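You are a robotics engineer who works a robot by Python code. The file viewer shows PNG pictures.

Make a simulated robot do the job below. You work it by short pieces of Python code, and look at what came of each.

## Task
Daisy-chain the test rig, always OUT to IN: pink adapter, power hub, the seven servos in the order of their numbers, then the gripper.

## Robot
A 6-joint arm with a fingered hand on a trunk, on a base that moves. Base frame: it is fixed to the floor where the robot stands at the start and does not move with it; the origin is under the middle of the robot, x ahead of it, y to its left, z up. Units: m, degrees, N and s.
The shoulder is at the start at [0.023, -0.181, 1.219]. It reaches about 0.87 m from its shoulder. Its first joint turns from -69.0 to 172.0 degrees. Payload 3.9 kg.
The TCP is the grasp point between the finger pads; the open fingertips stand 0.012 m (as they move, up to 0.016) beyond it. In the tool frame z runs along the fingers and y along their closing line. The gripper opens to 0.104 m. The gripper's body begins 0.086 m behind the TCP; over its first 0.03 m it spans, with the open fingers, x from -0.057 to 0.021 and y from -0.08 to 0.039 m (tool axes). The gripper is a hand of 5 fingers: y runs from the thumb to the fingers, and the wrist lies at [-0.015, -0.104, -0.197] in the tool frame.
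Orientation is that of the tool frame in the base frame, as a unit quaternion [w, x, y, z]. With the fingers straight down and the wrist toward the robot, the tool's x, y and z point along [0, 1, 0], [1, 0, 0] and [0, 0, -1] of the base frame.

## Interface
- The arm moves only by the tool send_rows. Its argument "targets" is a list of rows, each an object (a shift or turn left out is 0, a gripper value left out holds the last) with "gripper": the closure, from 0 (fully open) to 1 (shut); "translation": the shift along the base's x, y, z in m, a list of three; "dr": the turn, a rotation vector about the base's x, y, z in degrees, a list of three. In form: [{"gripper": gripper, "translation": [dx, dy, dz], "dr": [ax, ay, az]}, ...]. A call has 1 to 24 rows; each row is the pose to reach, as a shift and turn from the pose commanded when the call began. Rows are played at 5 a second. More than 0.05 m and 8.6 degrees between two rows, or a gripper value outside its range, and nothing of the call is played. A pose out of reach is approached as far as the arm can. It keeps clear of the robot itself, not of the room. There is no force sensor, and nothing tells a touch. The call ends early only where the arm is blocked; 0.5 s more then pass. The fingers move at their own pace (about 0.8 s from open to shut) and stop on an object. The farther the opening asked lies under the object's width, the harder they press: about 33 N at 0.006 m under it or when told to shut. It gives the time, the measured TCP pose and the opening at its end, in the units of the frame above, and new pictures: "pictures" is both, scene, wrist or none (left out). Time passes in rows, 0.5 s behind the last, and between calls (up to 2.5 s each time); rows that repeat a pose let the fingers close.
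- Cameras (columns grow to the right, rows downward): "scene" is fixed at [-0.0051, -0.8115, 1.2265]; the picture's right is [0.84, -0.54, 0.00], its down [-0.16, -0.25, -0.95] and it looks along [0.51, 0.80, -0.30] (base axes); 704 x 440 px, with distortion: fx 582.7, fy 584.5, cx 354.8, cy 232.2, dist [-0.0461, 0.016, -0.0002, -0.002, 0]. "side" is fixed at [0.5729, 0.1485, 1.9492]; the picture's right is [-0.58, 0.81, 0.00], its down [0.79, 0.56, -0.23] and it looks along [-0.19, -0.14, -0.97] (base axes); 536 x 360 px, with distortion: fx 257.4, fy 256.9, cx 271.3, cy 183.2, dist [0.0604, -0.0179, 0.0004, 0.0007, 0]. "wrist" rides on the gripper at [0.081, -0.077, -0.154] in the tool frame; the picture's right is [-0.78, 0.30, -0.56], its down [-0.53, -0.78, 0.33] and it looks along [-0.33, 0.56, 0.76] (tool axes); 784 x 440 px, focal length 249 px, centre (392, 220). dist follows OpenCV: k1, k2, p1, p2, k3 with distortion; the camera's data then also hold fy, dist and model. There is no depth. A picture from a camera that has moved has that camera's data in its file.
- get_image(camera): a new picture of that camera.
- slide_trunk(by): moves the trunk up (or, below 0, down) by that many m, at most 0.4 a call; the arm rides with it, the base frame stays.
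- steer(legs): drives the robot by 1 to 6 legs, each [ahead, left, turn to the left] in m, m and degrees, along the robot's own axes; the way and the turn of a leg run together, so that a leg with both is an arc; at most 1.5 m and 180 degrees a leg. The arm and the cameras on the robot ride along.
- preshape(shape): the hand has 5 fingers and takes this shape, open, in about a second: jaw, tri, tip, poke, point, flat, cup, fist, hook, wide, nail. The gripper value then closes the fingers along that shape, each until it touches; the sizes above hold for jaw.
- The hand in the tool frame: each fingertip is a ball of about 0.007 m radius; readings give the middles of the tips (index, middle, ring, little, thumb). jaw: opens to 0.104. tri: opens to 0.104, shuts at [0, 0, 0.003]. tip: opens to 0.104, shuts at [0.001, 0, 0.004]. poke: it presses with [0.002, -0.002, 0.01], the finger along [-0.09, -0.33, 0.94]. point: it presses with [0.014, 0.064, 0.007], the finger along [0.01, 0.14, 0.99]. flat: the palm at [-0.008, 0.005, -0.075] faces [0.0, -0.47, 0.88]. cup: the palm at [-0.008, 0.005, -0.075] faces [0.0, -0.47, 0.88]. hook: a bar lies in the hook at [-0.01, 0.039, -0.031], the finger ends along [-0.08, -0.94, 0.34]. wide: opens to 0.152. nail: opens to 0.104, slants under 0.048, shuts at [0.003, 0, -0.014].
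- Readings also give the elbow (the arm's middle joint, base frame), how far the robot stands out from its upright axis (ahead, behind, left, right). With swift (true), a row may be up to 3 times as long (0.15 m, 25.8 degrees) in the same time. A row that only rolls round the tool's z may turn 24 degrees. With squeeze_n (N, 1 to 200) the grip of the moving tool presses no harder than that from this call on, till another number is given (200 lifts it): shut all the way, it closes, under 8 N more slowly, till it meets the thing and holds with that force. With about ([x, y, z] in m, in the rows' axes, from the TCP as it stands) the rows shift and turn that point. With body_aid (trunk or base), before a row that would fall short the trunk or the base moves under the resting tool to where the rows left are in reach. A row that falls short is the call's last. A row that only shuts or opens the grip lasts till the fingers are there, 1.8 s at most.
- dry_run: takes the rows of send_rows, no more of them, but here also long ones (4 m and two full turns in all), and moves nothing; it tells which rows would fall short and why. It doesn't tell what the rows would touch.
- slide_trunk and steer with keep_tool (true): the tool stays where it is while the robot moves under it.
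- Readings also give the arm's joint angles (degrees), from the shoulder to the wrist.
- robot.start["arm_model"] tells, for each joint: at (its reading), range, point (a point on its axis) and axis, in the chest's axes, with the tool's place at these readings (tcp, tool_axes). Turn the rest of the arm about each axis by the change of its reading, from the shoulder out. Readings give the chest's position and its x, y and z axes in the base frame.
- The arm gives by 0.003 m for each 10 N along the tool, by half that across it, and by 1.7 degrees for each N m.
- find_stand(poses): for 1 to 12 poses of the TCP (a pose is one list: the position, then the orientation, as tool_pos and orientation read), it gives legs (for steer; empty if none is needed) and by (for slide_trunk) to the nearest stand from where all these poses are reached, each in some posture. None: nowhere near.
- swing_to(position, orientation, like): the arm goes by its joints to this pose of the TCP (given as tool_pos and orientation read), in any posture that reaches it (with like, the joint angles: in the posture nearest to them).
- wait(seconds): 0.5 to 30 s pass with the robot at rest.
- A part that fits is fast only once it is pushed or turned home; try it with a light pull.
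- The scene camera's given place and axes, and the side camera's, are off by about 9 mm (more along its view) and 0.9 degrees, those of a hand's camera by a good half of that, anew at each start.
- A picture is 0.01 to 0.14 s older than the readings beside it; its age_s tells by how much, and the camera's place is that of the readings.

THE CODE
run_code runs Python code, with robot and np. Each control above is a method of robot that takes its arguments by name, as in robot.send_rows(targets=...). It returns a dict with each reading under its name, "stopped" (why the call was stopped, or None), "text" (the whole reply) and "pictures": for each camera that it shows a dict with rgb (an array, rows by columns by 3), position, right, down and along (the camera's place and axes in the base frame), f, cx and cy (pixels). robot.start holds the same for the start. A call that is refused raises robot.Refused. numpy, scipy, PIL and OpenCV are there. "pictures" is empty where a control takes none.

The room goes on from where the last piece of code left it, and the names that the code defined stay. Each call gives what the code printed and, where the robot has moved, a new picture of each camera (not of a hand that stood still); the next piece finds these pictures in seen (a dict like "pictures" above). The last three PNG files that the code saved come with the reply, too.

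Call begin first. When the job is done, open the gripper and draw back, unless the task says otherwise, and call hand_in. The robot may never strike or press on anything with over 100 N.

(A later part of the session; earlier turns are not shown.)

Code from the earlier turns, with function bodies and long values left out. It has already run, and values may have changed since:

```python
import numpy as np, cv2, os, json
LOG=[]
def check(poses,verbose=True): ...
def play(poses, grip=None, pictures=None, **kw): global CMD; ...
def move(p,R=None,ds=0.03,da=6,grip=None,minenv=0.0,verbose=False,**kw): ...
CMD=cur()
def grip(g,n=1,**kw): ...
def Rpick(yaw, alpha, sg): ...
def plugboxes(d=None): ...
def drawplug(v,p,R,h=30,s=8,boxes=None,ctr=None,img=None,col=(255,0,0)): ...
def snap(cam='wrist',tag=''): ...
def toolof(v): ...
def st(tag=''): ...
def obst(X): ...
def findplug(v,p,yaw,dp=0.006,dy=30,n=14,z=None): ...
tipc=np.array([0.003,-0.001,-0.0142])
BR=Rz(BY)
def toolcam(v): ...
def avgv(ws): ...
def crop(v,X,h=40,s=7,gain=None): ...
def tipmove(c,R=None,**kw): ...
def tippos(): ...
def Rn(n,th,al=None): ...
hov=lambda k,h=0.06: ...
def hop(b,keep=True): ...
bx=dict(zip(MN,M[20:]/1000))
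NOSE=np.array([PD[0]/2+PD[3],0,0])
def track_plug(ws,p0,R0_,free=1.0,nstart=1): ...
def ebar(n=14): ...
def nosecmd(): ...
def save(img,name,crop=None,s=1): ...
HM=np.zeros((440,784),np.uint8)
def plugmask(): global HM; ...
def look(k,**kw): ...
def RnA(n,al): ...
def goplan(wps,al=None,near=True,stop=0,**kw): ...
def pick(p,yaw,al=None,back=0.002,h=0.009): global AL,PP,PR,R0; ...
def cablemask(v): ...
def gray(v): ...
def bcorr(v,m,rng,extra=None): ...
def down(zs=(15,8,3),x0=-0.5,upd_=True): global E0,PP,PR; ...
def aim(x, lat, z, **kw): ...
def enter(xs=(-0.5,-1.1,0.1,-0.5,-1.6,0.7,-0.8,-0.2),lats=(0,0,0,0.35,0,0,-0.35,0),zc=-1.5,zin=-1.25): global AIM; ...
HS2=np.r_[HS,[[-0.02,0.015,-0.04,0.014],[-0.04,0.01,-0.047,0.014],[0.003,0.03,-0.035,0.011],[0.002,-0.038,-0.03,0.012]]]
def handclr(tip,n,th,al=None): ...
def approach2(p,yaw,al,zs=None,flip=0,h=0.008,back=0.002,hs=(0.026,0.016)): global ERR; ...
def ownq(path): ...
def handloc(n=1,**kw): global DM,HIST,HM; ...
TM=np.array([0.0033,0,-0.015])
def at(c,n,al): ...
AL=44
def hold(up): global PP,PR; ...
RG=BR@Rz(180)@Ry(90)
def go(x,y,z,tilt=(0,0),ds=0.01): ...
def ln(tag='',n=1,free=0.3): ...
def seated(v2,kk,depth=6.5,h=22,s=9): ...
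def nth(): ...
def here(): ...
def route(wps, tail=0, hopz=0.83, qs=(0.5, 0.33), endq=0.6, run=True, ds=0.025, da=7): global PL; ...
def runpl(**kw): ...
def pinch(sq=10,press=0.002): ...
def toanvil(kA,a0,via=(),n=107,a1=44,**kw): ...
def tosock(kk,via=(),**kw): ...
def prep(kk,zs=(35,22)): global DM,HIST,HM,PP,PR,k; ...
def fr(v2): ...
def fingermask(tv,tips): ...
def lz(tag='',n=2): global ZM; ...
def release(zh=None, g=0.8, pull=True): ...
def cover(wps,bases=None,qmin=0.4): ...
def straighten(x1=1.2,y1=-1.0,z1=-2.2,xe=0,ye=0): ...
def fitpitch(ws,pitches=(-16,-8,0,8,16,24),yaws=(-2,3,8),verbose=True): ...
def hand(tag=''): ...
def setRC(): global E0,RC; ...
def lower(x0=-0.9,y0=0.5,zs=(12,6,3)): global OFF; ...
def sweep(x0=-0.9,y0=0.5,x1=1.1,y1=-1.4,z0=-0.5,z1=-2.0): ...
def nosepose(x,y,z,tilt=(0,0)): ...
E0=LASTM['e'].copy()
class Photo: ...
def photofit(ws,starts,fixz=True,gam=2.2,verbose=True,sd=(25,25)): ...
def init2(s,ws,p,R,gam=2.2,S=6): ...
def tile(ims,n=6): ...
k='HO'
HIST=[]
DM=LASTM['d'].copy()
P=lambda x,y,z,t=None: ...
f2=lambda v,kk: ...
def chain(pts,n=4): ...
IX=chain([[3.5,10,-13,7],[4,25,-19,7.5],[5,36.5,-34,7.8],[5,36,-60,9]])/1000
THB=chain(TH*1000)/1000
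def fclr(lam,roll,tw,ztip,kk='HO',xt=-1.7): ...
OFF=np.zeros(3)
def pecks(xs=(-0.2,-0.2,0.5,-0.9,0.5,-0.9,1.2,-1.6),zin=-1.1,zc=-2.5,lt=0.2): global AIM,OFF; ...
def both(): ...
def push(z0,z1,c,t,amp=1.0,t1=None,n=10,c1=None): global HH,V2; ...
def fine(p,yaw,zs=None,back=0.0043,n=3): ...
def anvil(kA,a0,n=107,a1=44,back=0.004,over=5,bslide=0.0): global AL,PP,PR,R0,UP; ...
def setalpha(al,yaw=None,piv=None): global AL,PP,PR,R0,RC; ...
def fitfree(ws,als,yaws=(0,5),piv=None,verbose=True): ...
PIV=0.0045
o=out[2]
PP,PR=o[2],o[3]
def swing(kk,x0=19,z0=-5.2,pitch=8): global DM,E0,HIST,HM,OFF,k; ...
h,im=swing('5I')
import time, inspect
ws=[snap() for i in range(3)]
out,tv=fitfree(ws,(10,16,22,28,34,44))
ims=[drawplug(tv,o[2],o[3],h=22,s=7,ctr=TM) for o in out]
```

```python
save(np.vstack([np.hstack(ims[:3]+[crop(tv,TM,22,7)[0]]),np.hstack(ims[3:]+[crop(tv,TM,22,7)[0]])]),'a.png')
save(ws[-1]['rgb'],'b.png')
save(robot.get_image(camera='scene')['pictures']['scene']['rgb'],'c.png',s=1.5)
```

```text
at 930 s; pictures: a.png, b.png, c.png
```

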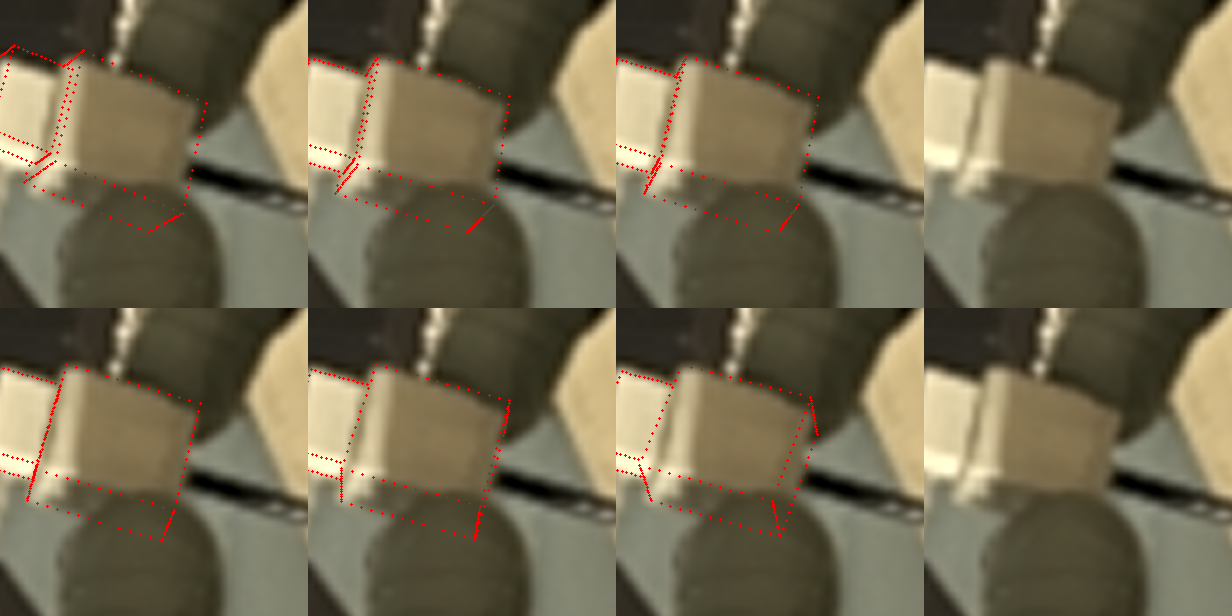

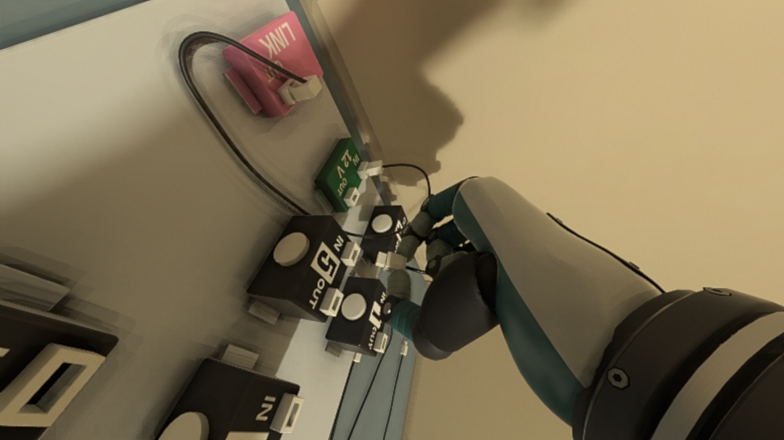

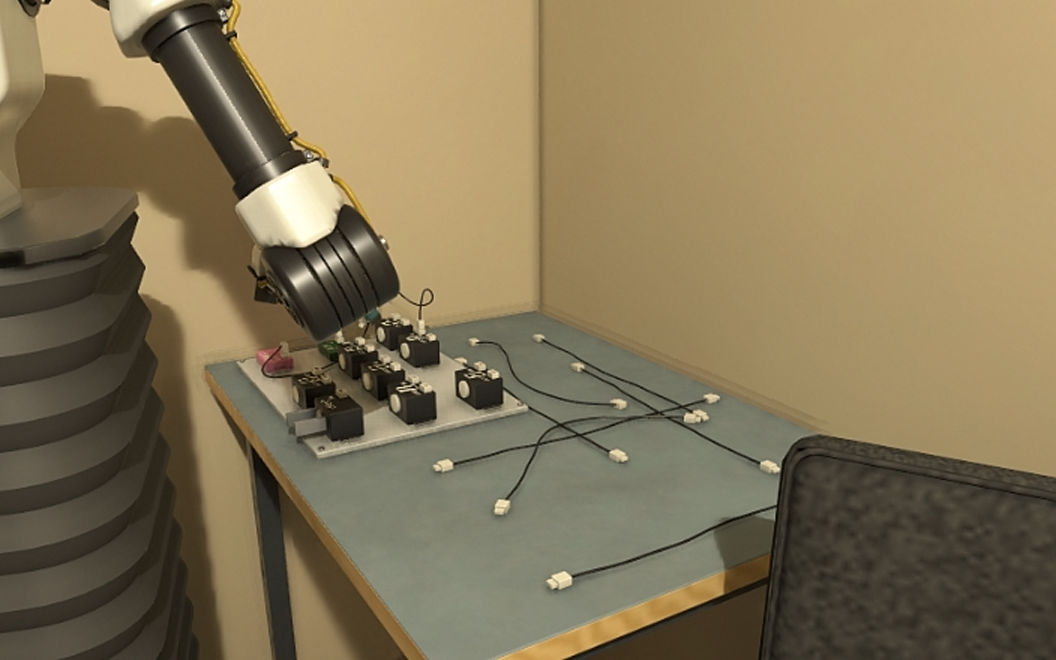

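```python
print(bx)
o=out[1];PP,PR=o[2],o[3];setalpha(46,yaw=5)
def swing2(kk,a0,lam=48,zt=-4.2):
    global k,HIST,DM,E0,OFF,HM
    k=kk;HIST=[];OFF=np.zeros(3);E0=np.zeros(3);T=(0,90-AL-lam);L=13.5+PIV*1000;ph0=np.radians(90-a0-lam);ph1=np.radians(90-AL-lam);xf=bx['hx']*500+1.9
    x0=xf+L*(np.sin(ph0)-np.sin(ph1))+3
    def zz(x):
        s=np.clip((x-xf)/L+np.sin(ph1),np.sin(ph1),np.sin(ph0));return zt+L*(np.sqrt(1-s*s)-np.cos(ph1))
    go(x0,0,10,T,ds=0.012);tp_,tR_,v2=handloc(2);E0=(tp_-CMD[0])@BR*1000;DM=np.r_[(tp_-toolof(LOG[-1])[0])*1000,0,0,0]
    go(x0,0,zz(x0),T,ds=0.004);h,v2=hand('start');c=PP+PR@[0.003,0,0];ims=[crop(toolcam(avgv(LOG[-2:])),c,20,7)[0]];x=x0;y=0
    for i in range(12):
        x-=min(4.0,max(0.7,h[0]-xf+0.1));y-=0.4*h[1];go(x,y,zz(h[0]-2),T,ds=0.0012);h,v2=hand('%.1f'%x)
        if h[0]<xf+0.25: break
    tv=toolcam(avgv(LOG[-2:]));ims+=[drawplug(tv,PP,PR,h=20,s=7,ctr=c)]
    go(x+3.5,y,zt,T,ds=0.002);go(x+3.5,y,14,T,ds=0.006);tv=toolcam(avgv([snap(),snap()]));ims+=[drawplug(tv,PP,PR,h=20,s=7,ctr=c),crop(tv,c,20,7)[0]]
    return h,np.hstack(ims)
h,im=swing2('5I',17);save(im,'a.png')
```

```text
{'ts': np.float64(0.8441225708715521), 'th': np.float64(0.821956135112533), 'tl': np.float64(0.8244313641284691), 'tg': np.float64(0.844033548210415), 'dx': np.float64(0.03895852736205135), 'dy': np.float64(0.05882759863704697), 'ox': np.float64(0.0108432759466865), 'hs': np.float64(0.01795785334337481), 'sx': np.float64(0.009586837152747213), 'sy': np.float64(0.014253918075470091), 'sh': np.float64(0.006685513097624448), 'hx': np.float64(0.004526140230823886), 'hy': np.float64(0.009767793099062795), 'l0': np.float64(-0.01729580989969196), 'l1': np.float64(0.0071593345909634456), 'ly': np.float64(0.008364152437026885), 'bx0': np.float64(-0.035460096722538706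), 'bx1': np.float64(0.23282394762084477), 'by0': np.float64(-0.3311010773791035), 'by1': np.float64(0.04966761064488472), 'bz': np.float64(0.8066636808873744), 'lox': np.float64(0.0108432759466865)}
loc e [ 0.1  0.1 -0.7] d [ 1.6 -0.3  0.3  0.2 -0.   0. ] (71, 88, array([0.27, 0.1 , 0.12, 0.1 , 0.07, 0.07]))
start lag [-0.2 -0.2  0.4] hand [15.78 -0.17 -5.47] (35, 46) [0.36 0.12 0.15] 0.0073
12.0 lag [0.7 0.1 0.5] hand [12.76  0.17 -5.29] (35, 45) [0.39 0.12 0.15] 0.007
8.0 lag [2.8 0.5 0.2] hand [10.81  0.56 -4.82] (34, 44) [0.45 0.14 0.16] 0.0067
4.0 lag [ 4.5  1.1 -0.2] hand [ 8.54  0.93 -4.67] (36, 46) [0.43 0.12 0.15] 0.0059
0.0 lag [2.1 0.8 1.1] hand [ 2.2   0.22 -3.13] (38, 50) [0.36 0.1  0.15] 0.0056
at 941 s; pictures: scene, wrist, side, a.png
```

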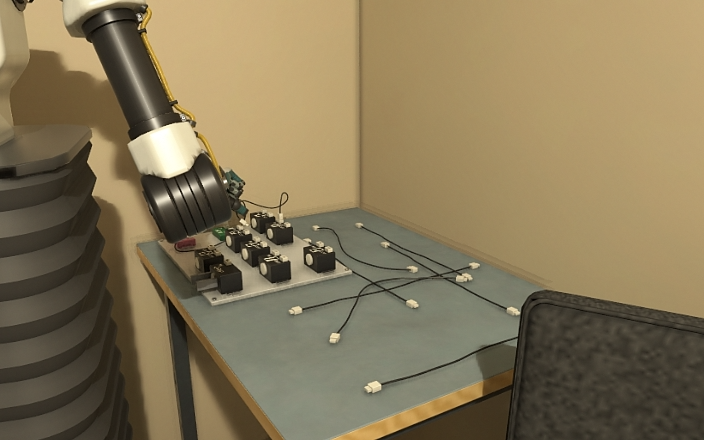

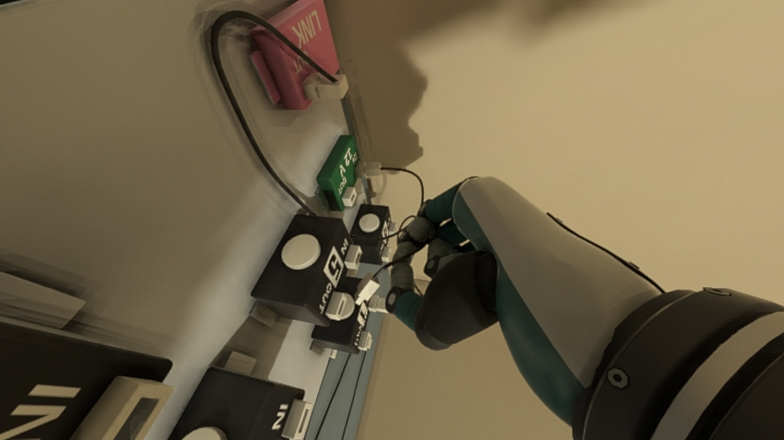

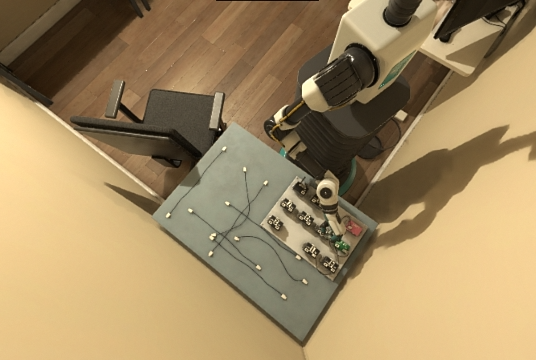

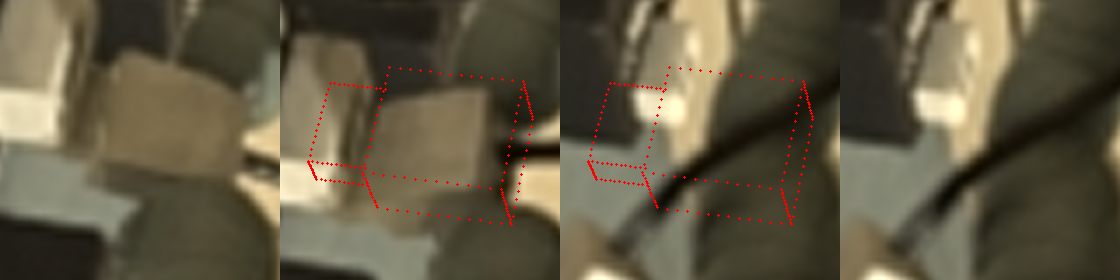

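```python
st('now')
w=avgv([snap() for i in range(2)]);save(w['rgb'],'a.png',crop=(280,130,520,370),s=4)
s_=robot.get_image(camera='scene')['pictures']['scene'];save(s_['rgb'],'b.png',crop=(180,150,340,290),s=7)
s2=robot.get_image(camera='side')['pictures']['side'];save(s2['rgb'],'c.png',crop=(280,190,380,290),s=9)
```

```text
now dp [-0.   1.1  0.1] w 0.0 [0.0043, 0.0044, -0.0135] [0.002, -0.0066, -0.0142]
at 945 s; pictures: a.png, b.png, c.png
```

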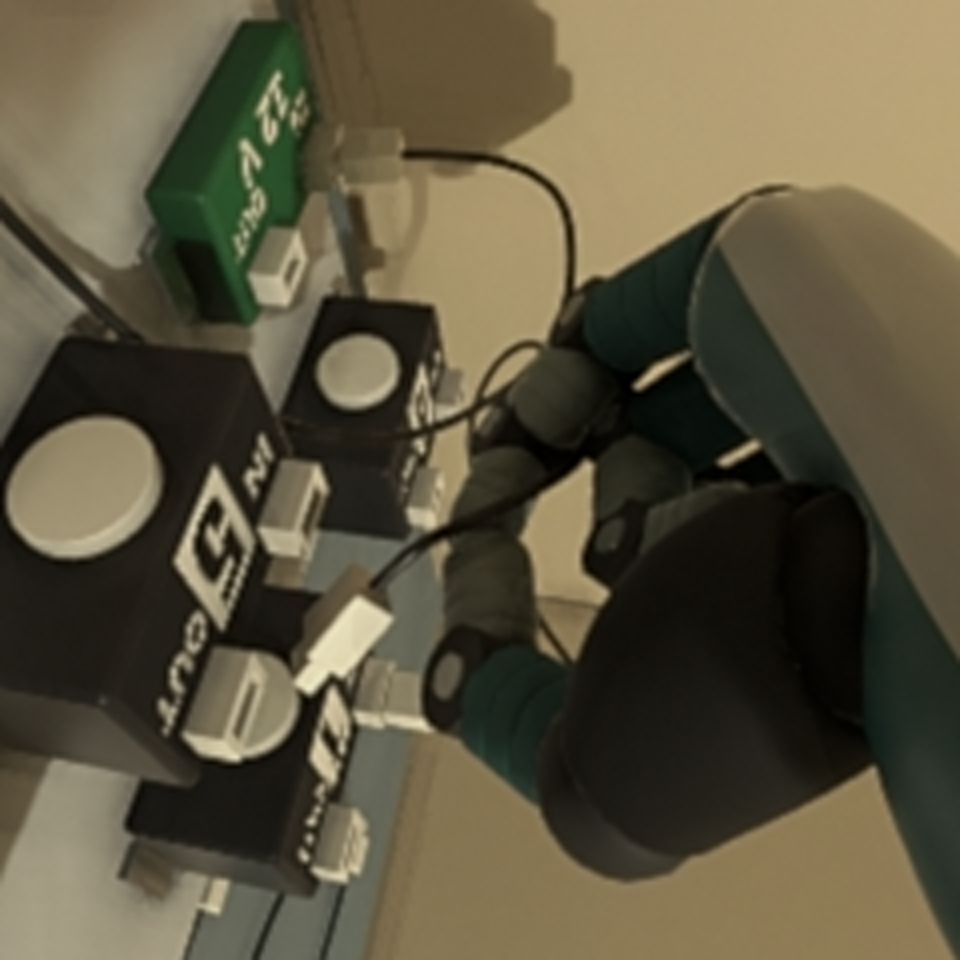

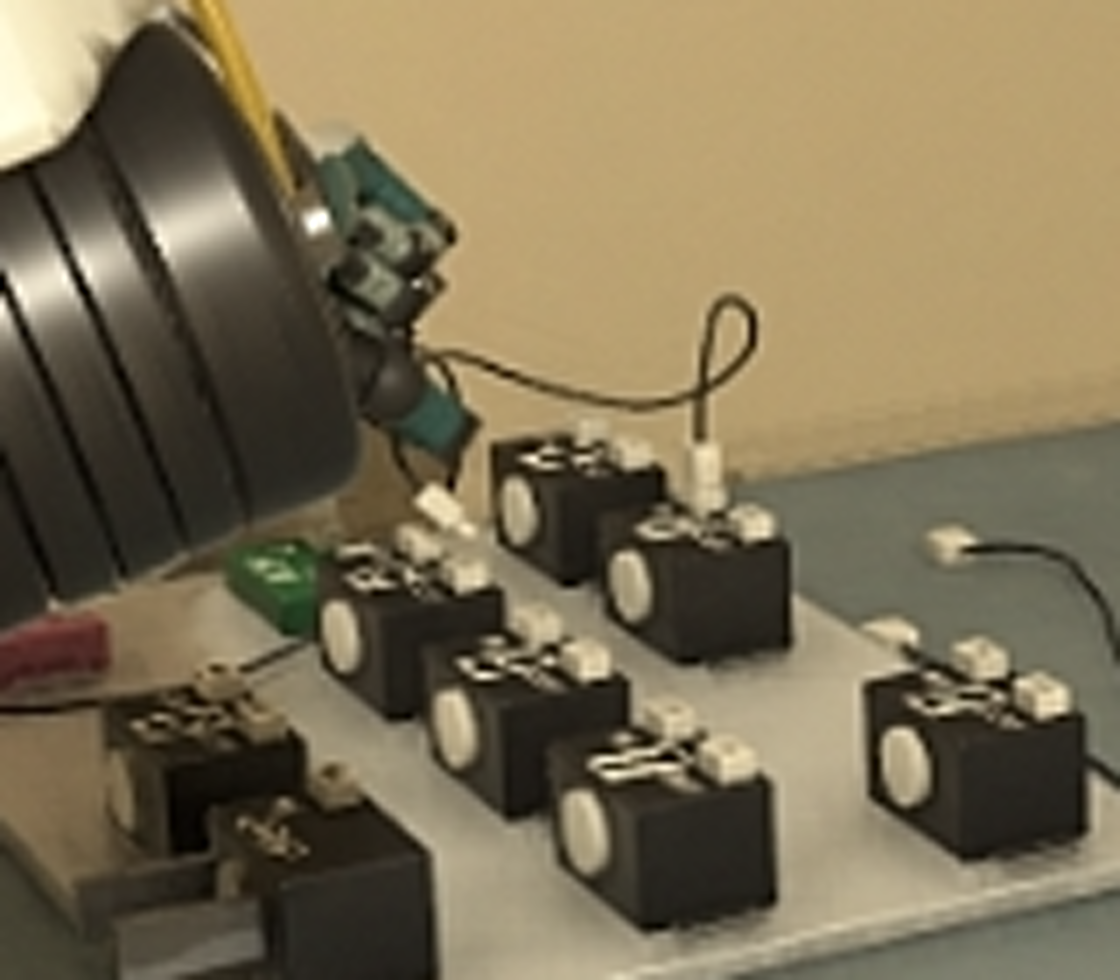

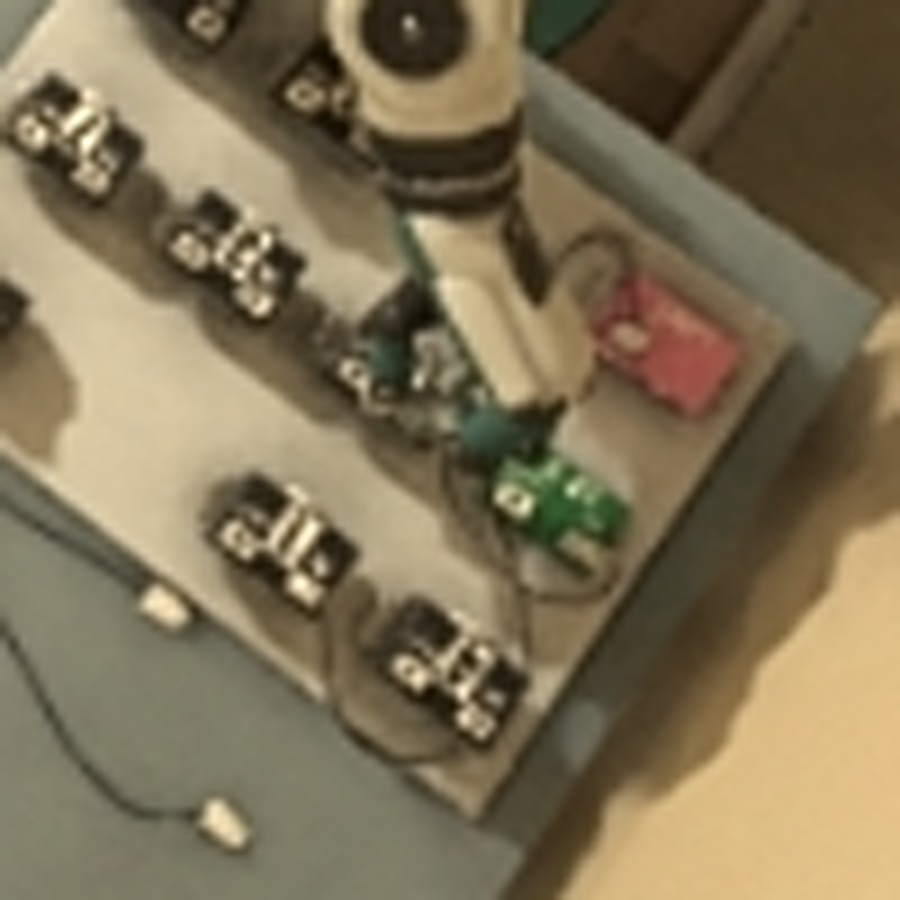

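```python
for lam in (30,40,50):
  for zt in (9,11,13,15,17):
    print(lam,zt,[ (ro,tw,tuple(np.round(fclr(lam,ro,tw,zt),1).tolist())) for ro in (0,6,12,18) for tw in (3,)])
print(np.round(IX*1000,1));print(np.round(THB*1000,1))
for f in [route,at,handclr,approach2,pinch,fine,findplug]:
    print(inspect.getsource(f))
```

```text
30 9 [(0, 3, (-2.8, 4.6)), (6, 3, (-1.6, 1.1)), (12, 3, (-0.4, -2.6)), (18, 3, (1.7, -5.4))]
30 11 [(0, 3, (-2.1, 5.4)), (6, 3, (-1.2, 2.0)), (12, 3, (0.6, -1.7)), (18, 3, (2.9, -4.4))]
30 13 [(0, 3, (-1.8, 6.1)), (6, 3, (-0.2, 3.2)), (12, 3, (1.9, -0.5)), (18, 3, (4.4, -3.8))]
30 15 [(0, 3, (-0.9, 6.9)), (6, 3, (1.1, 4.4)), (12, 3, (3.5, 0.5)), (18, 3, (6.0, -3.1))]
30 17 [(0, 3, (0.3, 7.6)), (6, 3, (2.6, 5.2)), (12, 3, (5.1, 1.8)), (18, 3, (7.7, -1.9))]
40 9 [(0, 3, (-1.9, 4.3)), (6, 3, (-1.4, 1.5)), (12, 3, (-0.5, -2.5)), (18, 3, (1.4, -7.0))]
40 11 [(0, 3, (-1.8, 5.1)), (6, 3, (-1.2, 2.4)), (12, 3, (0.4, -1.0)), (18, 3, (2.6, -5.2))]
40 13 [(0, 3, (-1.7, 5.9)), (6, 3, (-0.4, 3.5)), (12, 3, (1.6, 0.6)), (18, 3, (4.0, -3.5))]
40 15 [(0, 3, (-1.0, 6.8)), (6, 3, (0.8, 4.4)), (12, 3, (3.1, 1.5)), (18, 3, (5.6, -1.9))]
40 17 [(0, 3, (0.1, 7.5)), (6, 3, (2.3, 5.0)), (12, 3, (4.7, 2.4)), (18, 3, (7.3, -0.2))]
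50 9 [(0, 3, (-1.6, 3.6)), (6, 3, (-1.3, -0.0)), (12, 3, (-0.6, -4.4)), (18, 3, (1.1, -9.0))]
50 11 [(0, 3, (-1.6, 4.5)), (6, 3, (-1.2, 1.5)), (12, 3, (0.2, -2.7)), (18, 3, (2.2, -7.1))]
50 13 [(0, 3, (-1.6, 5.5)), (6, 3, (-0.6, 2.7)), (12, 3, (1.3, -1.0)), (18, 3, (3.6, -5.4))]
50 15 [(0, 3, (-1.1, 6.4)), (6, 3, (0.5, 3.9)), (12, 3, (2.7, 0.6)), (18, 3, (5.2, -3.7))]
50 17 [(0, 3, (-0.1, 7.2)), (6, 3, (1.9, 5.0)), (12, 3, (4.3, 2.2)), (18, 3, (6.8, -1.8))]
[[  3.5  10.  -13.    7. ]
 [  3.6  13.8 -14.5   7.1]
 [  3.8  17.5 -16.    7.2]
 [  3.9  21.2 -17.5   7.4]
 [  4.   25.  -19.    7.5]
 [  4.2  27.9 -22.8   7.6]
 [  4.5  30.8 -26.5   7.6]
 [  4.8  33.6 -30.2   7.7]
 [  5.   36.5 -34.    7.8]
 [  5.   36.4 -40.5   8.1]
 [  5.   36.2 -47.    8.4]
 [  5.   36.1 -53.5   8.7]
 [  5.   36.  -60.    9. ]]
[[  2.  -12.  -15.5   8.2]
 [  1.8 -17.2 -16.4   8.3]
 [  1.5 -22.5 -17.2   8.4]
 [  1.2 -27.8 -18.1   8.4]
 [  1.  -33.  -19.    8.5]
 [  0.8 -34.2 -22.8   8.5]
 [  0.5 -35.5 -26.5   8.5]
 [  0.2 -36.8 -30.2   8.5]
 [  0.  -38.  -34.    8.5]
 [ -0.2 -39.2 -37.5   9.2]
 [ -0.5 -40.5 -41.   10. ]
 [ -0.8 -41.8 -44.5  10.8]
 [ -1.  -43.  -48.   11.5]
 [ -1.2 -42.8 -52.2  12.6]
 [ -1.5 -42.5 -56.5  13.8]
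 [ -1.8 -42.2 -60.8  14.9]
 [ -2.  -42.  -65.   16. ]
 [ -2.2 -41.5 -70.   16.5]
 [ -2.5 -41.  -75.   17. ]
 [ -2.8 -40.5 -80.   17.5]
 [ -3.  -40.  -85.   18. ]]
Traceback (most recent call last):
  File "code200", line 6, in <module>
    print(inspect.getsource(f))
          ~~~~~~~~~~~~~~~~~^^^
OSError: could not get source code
at 945 s; pictures: none, as the robot has not moved
```

```python
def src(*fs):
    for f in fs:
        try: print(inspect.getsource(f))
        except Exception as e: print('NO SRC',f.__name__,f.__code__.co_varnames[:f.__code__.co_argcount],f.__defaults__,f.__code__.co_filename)
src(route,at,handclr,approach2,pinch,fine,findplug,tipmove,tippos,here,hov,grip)
```

```text
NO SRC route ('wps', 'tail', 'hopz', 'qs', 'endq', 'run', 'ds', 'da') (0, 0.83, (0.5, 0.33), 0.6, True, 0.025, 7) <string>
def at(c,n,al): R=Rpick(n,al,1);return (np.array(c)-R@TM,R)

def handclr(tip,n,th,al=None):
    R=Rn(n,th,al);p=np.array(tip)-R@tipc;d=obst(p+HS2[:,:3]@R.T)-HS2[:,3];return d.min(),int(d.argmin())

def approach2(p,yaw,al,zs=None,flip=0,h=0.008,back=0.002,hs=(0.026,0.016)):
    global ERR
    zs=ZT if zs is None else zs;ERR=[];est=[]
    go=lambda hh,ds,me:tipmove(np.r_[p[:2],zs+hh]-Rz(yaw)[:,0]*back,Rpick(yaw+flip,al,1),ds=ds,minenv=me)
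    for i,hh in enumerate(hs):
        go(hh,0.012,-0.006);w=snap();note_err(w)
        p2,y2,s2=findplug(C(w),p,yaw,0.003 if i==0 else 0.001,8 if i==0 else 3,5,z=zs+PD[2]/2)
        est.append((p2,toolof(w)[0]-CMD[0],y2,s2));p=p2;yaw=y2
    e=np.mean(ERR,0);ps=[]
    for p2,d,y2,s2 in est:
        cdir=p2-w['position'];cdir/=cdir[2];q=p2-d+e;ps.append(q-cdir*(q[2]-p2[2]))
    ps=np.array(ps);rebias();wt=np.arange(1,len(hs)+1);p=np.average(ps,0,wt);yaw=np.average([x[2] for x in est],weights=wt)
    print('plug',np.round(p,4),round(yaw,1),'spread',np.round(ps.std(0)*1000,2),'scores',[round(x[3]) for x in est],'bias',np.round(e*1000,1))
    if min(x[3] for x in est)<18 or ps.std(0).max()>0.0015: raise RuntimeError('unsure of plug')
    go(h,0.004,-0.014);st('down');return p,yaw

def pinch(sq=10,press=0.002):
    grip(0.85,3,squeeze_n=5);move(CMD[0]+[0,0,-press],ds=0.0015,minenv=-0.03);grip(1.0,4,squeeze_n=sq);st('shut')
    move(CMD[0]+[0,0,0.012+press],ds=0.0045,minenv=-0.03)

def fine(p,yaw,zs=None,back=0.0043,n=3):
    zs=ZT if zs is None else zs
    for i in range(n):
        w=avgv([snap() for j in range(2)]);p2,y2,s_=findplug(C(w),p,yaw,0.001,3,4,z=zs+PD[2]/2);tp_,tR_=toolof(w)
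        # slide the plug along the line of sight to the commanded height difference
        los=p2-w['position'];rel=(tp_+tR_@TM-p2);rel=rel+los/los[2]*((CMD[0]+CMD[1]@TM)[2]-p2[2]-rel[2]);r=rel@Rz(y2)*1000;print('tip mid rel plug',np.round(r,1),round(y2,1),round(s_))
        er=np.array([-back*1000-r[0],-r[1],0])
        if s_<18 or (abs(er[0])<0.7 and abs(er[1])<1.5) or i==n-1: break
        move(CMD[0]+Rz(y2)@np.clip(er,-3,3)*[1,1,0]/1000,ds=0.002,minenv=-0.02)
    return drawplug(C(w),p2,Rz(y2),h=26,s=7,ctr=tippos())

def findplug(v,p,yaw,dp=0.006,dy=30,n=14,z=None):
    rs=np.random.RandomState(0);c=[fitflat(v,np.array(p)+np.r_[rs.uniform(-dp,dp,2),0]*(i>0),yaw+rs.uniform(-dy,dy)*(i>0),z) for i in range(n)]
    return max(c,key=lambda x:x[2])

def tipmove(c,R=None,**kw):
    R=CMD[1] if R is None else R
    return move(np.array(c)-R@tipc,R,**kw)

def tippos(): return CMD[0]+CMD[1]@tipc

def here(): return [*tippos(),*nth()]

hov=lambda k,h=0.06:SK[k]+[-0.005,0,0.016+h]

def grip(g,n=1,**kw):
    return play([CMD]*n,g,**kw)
at 945 s; pictures: none, as the robot has not moved
```

```python
print(np.round(here(),3));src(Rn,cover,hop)
wps=[[0.44,0.33,0.92,180,40],[0.47,0.36,0.94,180,30],[0.56,0.37,0.95,150,10],[0.66,0.35,0.92,100,-5],[0.675,0.36,0.87,90,-5],[0.675,0.36,0.815,90,-10],[0.675,0.40,0.807,90,-32]]
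for w_ in wps: print(np.round(handclr(w_[:3],w_[3],w_[4]),3))
route(wps,tail=2,hopz=0.86,run=False)
```

```text
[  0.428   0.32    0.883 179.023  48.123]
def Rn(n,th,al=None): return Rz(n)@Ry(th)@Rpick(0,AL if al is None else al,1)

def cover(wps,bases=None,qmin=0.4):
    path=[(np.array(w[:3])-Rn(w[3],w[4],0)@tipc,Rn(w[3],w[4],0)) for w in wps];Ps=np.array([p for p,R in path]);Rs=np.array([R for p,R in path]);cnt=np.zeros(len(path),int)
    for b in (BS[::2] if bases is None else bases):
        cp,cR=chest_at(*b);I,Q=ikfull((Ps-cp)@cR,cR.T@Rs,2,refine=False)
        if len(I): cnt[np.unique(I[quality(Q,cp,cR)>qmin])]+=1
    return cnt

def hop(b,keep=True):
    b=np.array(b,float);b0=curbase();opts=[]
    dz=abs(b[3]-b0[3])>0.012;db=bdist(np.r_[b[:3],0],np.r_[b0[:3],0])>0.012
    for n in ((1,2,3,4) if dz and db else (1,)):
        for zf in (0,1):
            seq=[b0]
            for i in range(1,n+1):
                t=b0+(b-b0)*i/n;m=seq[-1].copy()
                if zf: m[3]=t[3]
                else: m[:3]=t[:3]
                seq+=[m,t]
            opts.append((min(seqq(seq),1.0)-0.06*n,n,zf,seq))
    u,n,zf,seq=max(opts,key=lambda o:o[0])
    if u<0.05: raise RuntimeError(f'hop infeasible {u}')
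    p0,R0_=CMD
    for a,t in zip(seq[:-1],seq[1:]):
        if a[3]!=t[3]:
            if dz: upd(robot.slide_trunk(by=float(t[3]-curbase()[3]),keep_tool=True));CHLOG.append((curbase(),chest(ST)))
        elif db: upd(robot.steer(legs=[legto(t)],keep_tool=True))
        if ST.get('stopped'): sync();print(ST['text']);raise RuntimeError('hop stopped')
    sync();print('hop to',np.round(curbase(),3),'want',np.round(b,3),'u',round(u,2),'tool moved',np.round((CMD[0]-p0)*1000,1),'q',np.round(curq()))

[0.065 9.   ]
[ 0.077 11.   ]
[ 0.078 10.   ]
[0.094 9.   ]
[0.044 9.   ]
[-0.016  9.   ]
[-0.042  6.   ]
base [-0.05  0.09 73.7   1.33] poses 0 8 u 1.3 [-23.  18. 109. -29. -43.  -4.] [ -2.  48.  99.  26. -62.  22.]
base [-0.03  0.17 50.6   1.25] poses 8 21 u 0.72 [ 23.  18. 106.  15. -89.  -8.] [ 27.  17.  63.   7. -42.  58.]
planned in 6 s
at 945 s; pictures: none, as the robot has not moved
```

```python
print(np.round(HS2,3),tipc);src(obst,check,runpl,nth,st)
print(Rn(90,-32,0),Rn(90,-32))
```

```text
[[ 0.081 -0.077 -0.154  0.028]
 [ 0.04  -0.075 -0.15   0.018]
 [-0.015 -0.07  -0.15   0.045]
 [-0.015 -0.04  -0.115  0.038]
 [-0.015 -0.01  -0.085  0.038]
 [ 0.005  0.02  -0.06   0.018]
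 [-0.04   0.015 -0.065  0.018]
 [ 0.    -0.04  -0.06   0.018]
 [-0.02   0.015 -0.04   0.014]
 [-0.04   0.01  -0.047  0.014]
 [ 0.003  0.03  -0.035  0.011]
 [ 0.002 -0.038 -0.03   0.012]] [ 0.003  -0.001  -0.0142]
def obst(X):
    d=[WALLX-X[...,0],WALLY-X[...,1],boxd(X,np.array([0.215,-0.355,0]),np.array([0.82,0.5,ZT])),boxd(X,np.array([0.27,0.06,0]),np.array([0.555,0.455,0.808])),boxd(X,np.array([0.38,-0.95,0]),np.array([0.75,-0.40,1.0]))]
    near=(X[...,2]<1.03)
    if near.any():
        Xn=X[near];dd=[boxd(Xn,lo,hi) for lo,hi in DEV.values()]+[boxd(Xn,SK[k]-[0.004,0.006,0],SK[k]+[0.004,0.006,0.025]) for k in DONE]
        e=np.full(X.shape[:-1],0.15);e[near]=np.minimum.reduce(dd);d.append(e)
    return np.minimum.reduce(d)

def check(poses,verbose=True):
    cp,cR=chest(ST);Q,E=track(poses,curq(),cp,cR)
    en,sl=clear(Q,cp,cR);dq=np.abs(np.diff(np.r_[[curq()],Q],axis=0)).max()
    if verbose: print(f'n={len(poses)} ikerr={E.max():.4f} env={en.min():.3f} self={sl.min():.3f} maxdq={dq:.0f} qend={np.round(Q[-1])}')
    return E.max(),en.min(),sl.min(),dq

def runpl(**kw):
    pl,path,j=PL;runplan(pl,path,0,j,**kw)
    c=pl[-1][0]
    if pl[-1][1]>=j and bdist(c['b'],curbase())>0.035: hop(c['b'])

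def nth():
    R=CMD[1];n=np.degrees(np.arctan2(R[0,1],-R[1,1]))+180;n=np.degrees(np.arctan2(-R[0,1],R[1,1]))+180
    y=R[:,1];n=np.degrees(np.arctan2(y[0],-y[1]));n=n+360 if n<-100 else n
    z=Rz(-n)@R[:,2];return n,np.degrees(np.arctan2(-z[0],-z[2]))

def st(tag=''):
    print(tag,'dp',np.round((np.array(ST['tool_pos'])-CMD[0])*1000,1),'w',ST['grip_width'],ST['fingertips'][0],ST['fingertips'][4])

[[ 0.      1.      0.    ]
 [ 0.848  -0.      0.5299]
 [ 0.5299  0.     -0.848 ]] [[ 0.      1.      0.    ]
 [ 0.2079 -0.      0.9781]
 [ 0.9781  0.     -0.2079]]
at 945 s; pictures: none, as the robot has not moved
```

```python
print([np.round(handclr(w_[:3],w_[3],w_[4],0),3) for w_ in wps])
def views(name='a.png',box=(180,150,400,300),s=4):
    s_=robot.get_image(camera='scene')['pictures']['scene'];save(s_['rgb'],name,crop=box,s=s)
route(wps[:3]+[wps[3]],tail=1,hopz=0.86);print(np.round(here(),3));views()
```

```text
[array([ 0.068, 11.   ]), array([ 0.078, 10.   ]), array([0.069, 5.   ]), array([0.051, 0.   ]), array([0.026, 0.   ]), array([ 0.019, 11.   ]), array([-0.001,  9.   ])]
same stand, u 1.3
planned in 0 s
[  0.56   0.37   0.95 150.    10.  ]
at 951 s; pictures: scene, wrist, side, a.png
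```

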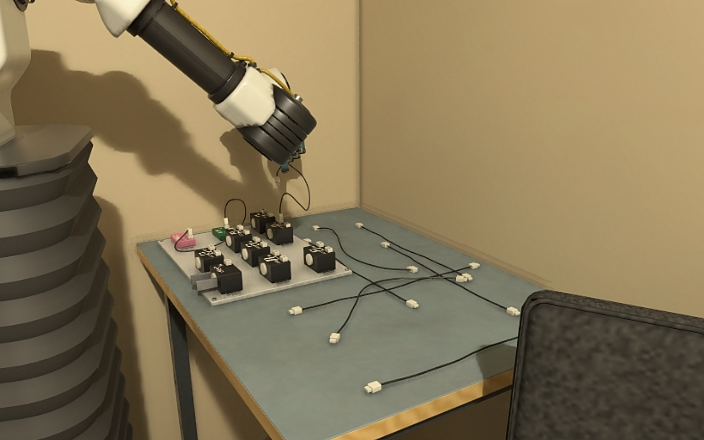

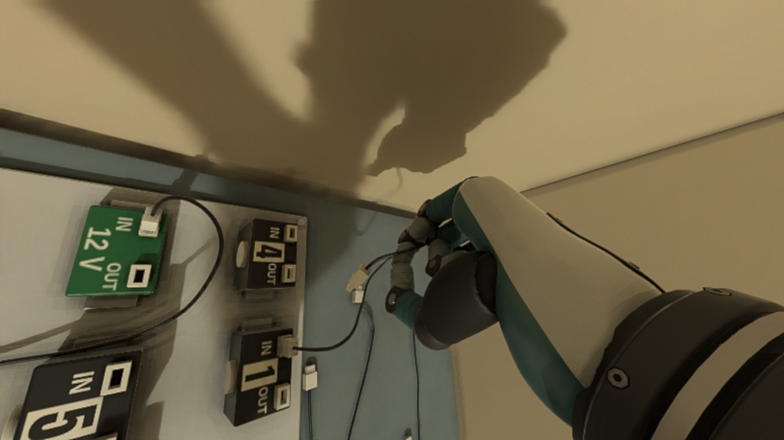

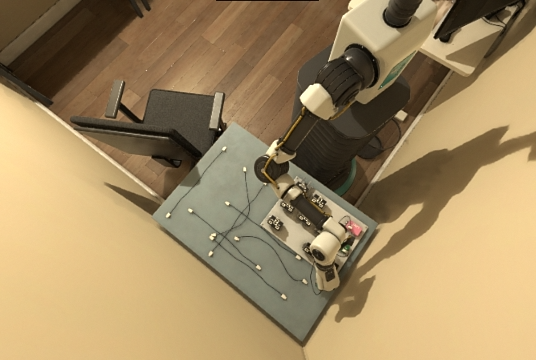

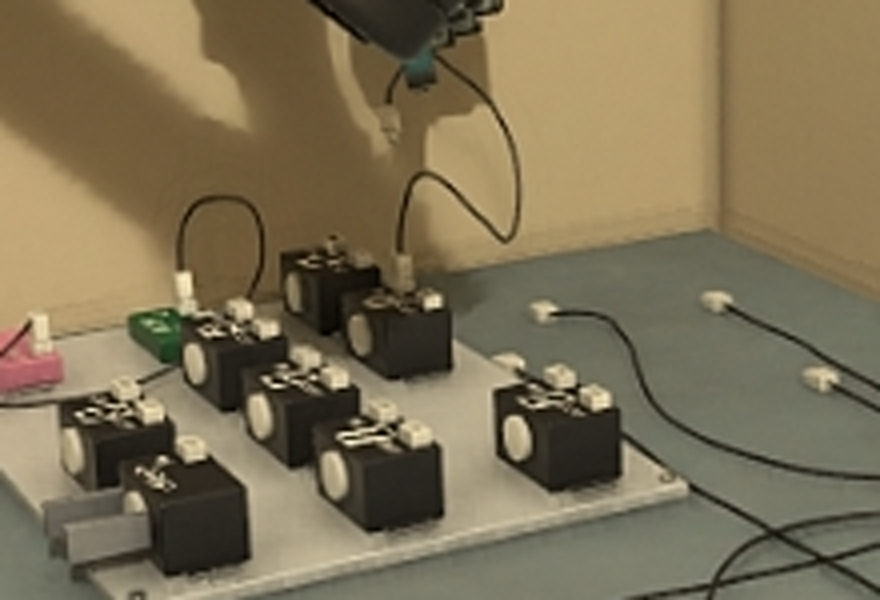

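```python
wps=[[0.66,0.35,0.92,100,-5],[0.675,0.355,0.87,90,-5],[0.675,0.36,0.835,90,-5],[0.675,0.36,0.815,90,-10],[0.675,0.39,0.81,90,-30]]
route(wps,tail=2,hopz=0.86);print(np.round(here(),3));views(box=(220,160,440,310))
```

```text
base [-0.05  0.09 73.7   1.33] poses 0 0 u 1.3 [ -2.  49. 100.  26. -63.  22.] [ -2.  49. 100.  26. -63.  22.]
base [-0.03  0.17 50.6   1.25] poses 0 13 u 0.85 [ 23.  18. 106.  15. -89.  -8.] [ 26.  18.  65.   6. -45.  57.]
planned in 5 s
hop to [-0.03   0.17  50.6    1.251] want [-0.027  0.171 50.604  1.25 ] u 0.94 tool moved [-0.2  3.3  1.6] q [ 24.  18. 106.  15. -90.  -9.]
[ 0.675  0.36   0.835 90.    -5.   ]
at 965 s; pictures: scene, wrist, side, a.png
```

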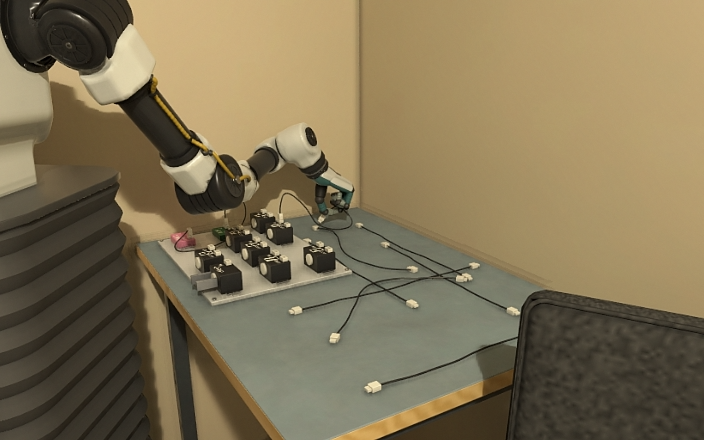

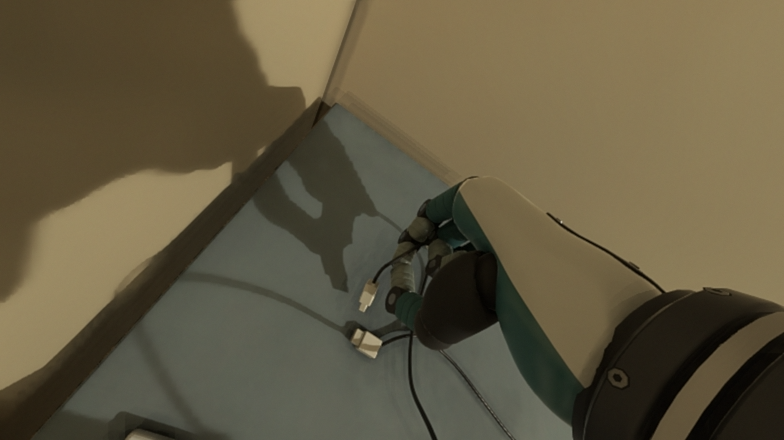

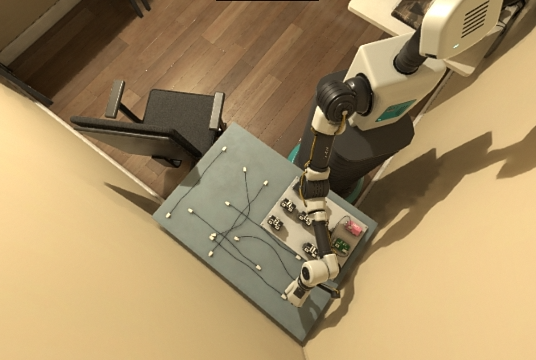

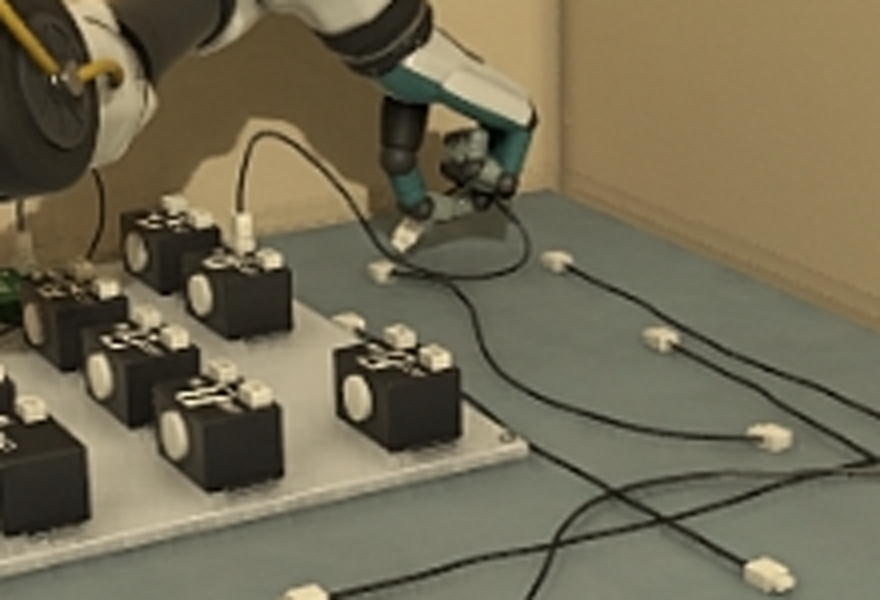

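```python
tipmove([0.682,0.375,0.815],Rn(90,-8,0),ds=0.008,minenv=-0.01)
tipmove([0.682,0.378,0.809],ds=0.004,minenv=-0.01)
im1=snap()['rgb'][120:400,240:520]
grip(0.6,4);im2=snap()['rgb'][120:400,240:520]
tipmove([0.675,0.378,0.85],ds=0.008,minenv=-0.01);im3=snap()['rgb'][120:400,240:520]
save(np.hstack([im1,im2,im3]),'b.png',s=1.6);views(box=(220,160,440,310))
```

```text
at 973 s; pictures: scene, wrist, side, b.png, a.png
```

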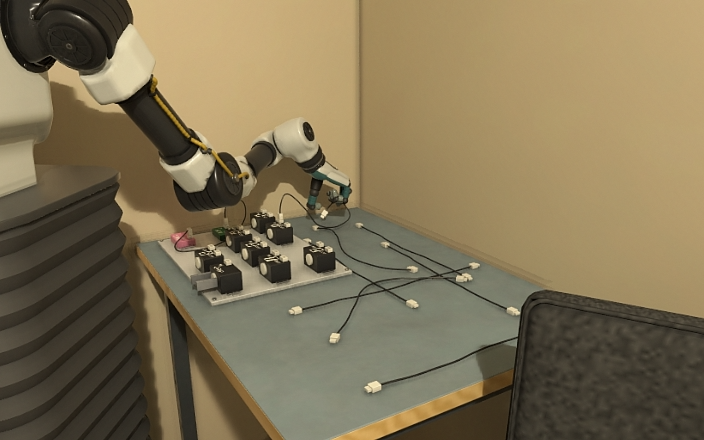

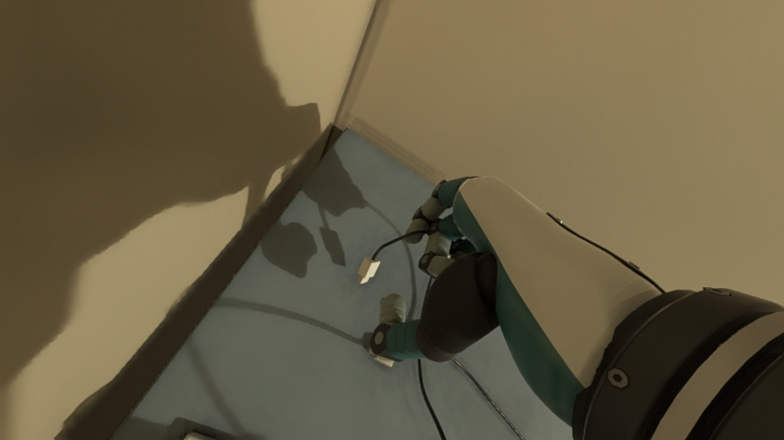

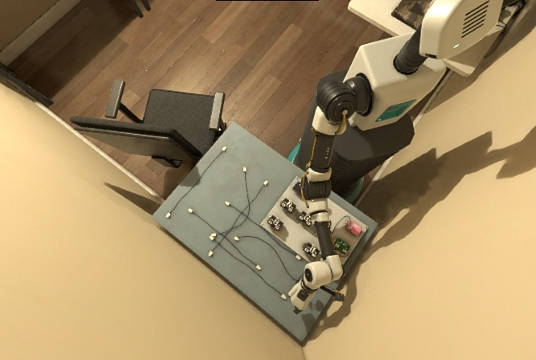

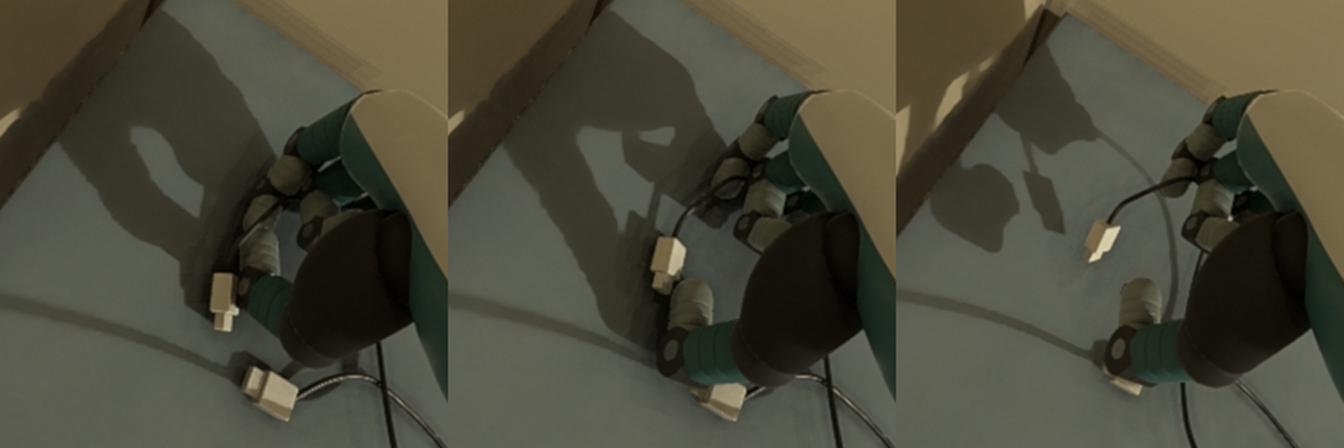

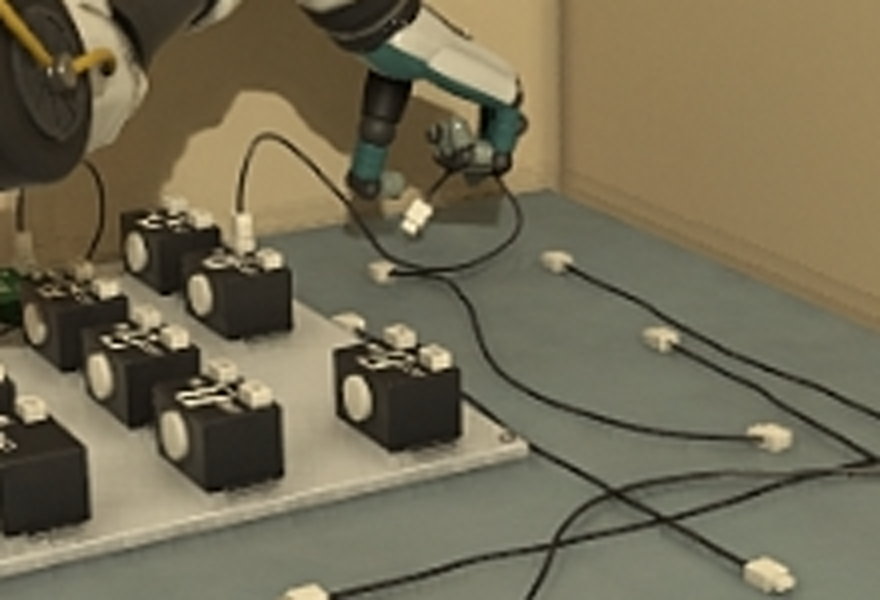

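```python
tipmove([0.672,0.378,0.838],ds=0.008,minenv=-0.01)
p0,R_=CMD
play([(p0+np.array([-0.025*s,0,0]),R_,0.6*(1-s)) for s in np.linspace(0,1,9)[1:]]);im1=snap()['rgb'][100:420,220:540]
move(CMD[0]+[0.012,0,0.035],ds=0.008,minenv=-0.01);im2=snap()['rgb'][100:420,220:540]
save(np.hstack([im1,im2]),'b.png',s=1.8);views(box=(220,160,440,310))
```

```text
at 980 s; pictures: scene, wrist, side, b.png, a.png
```

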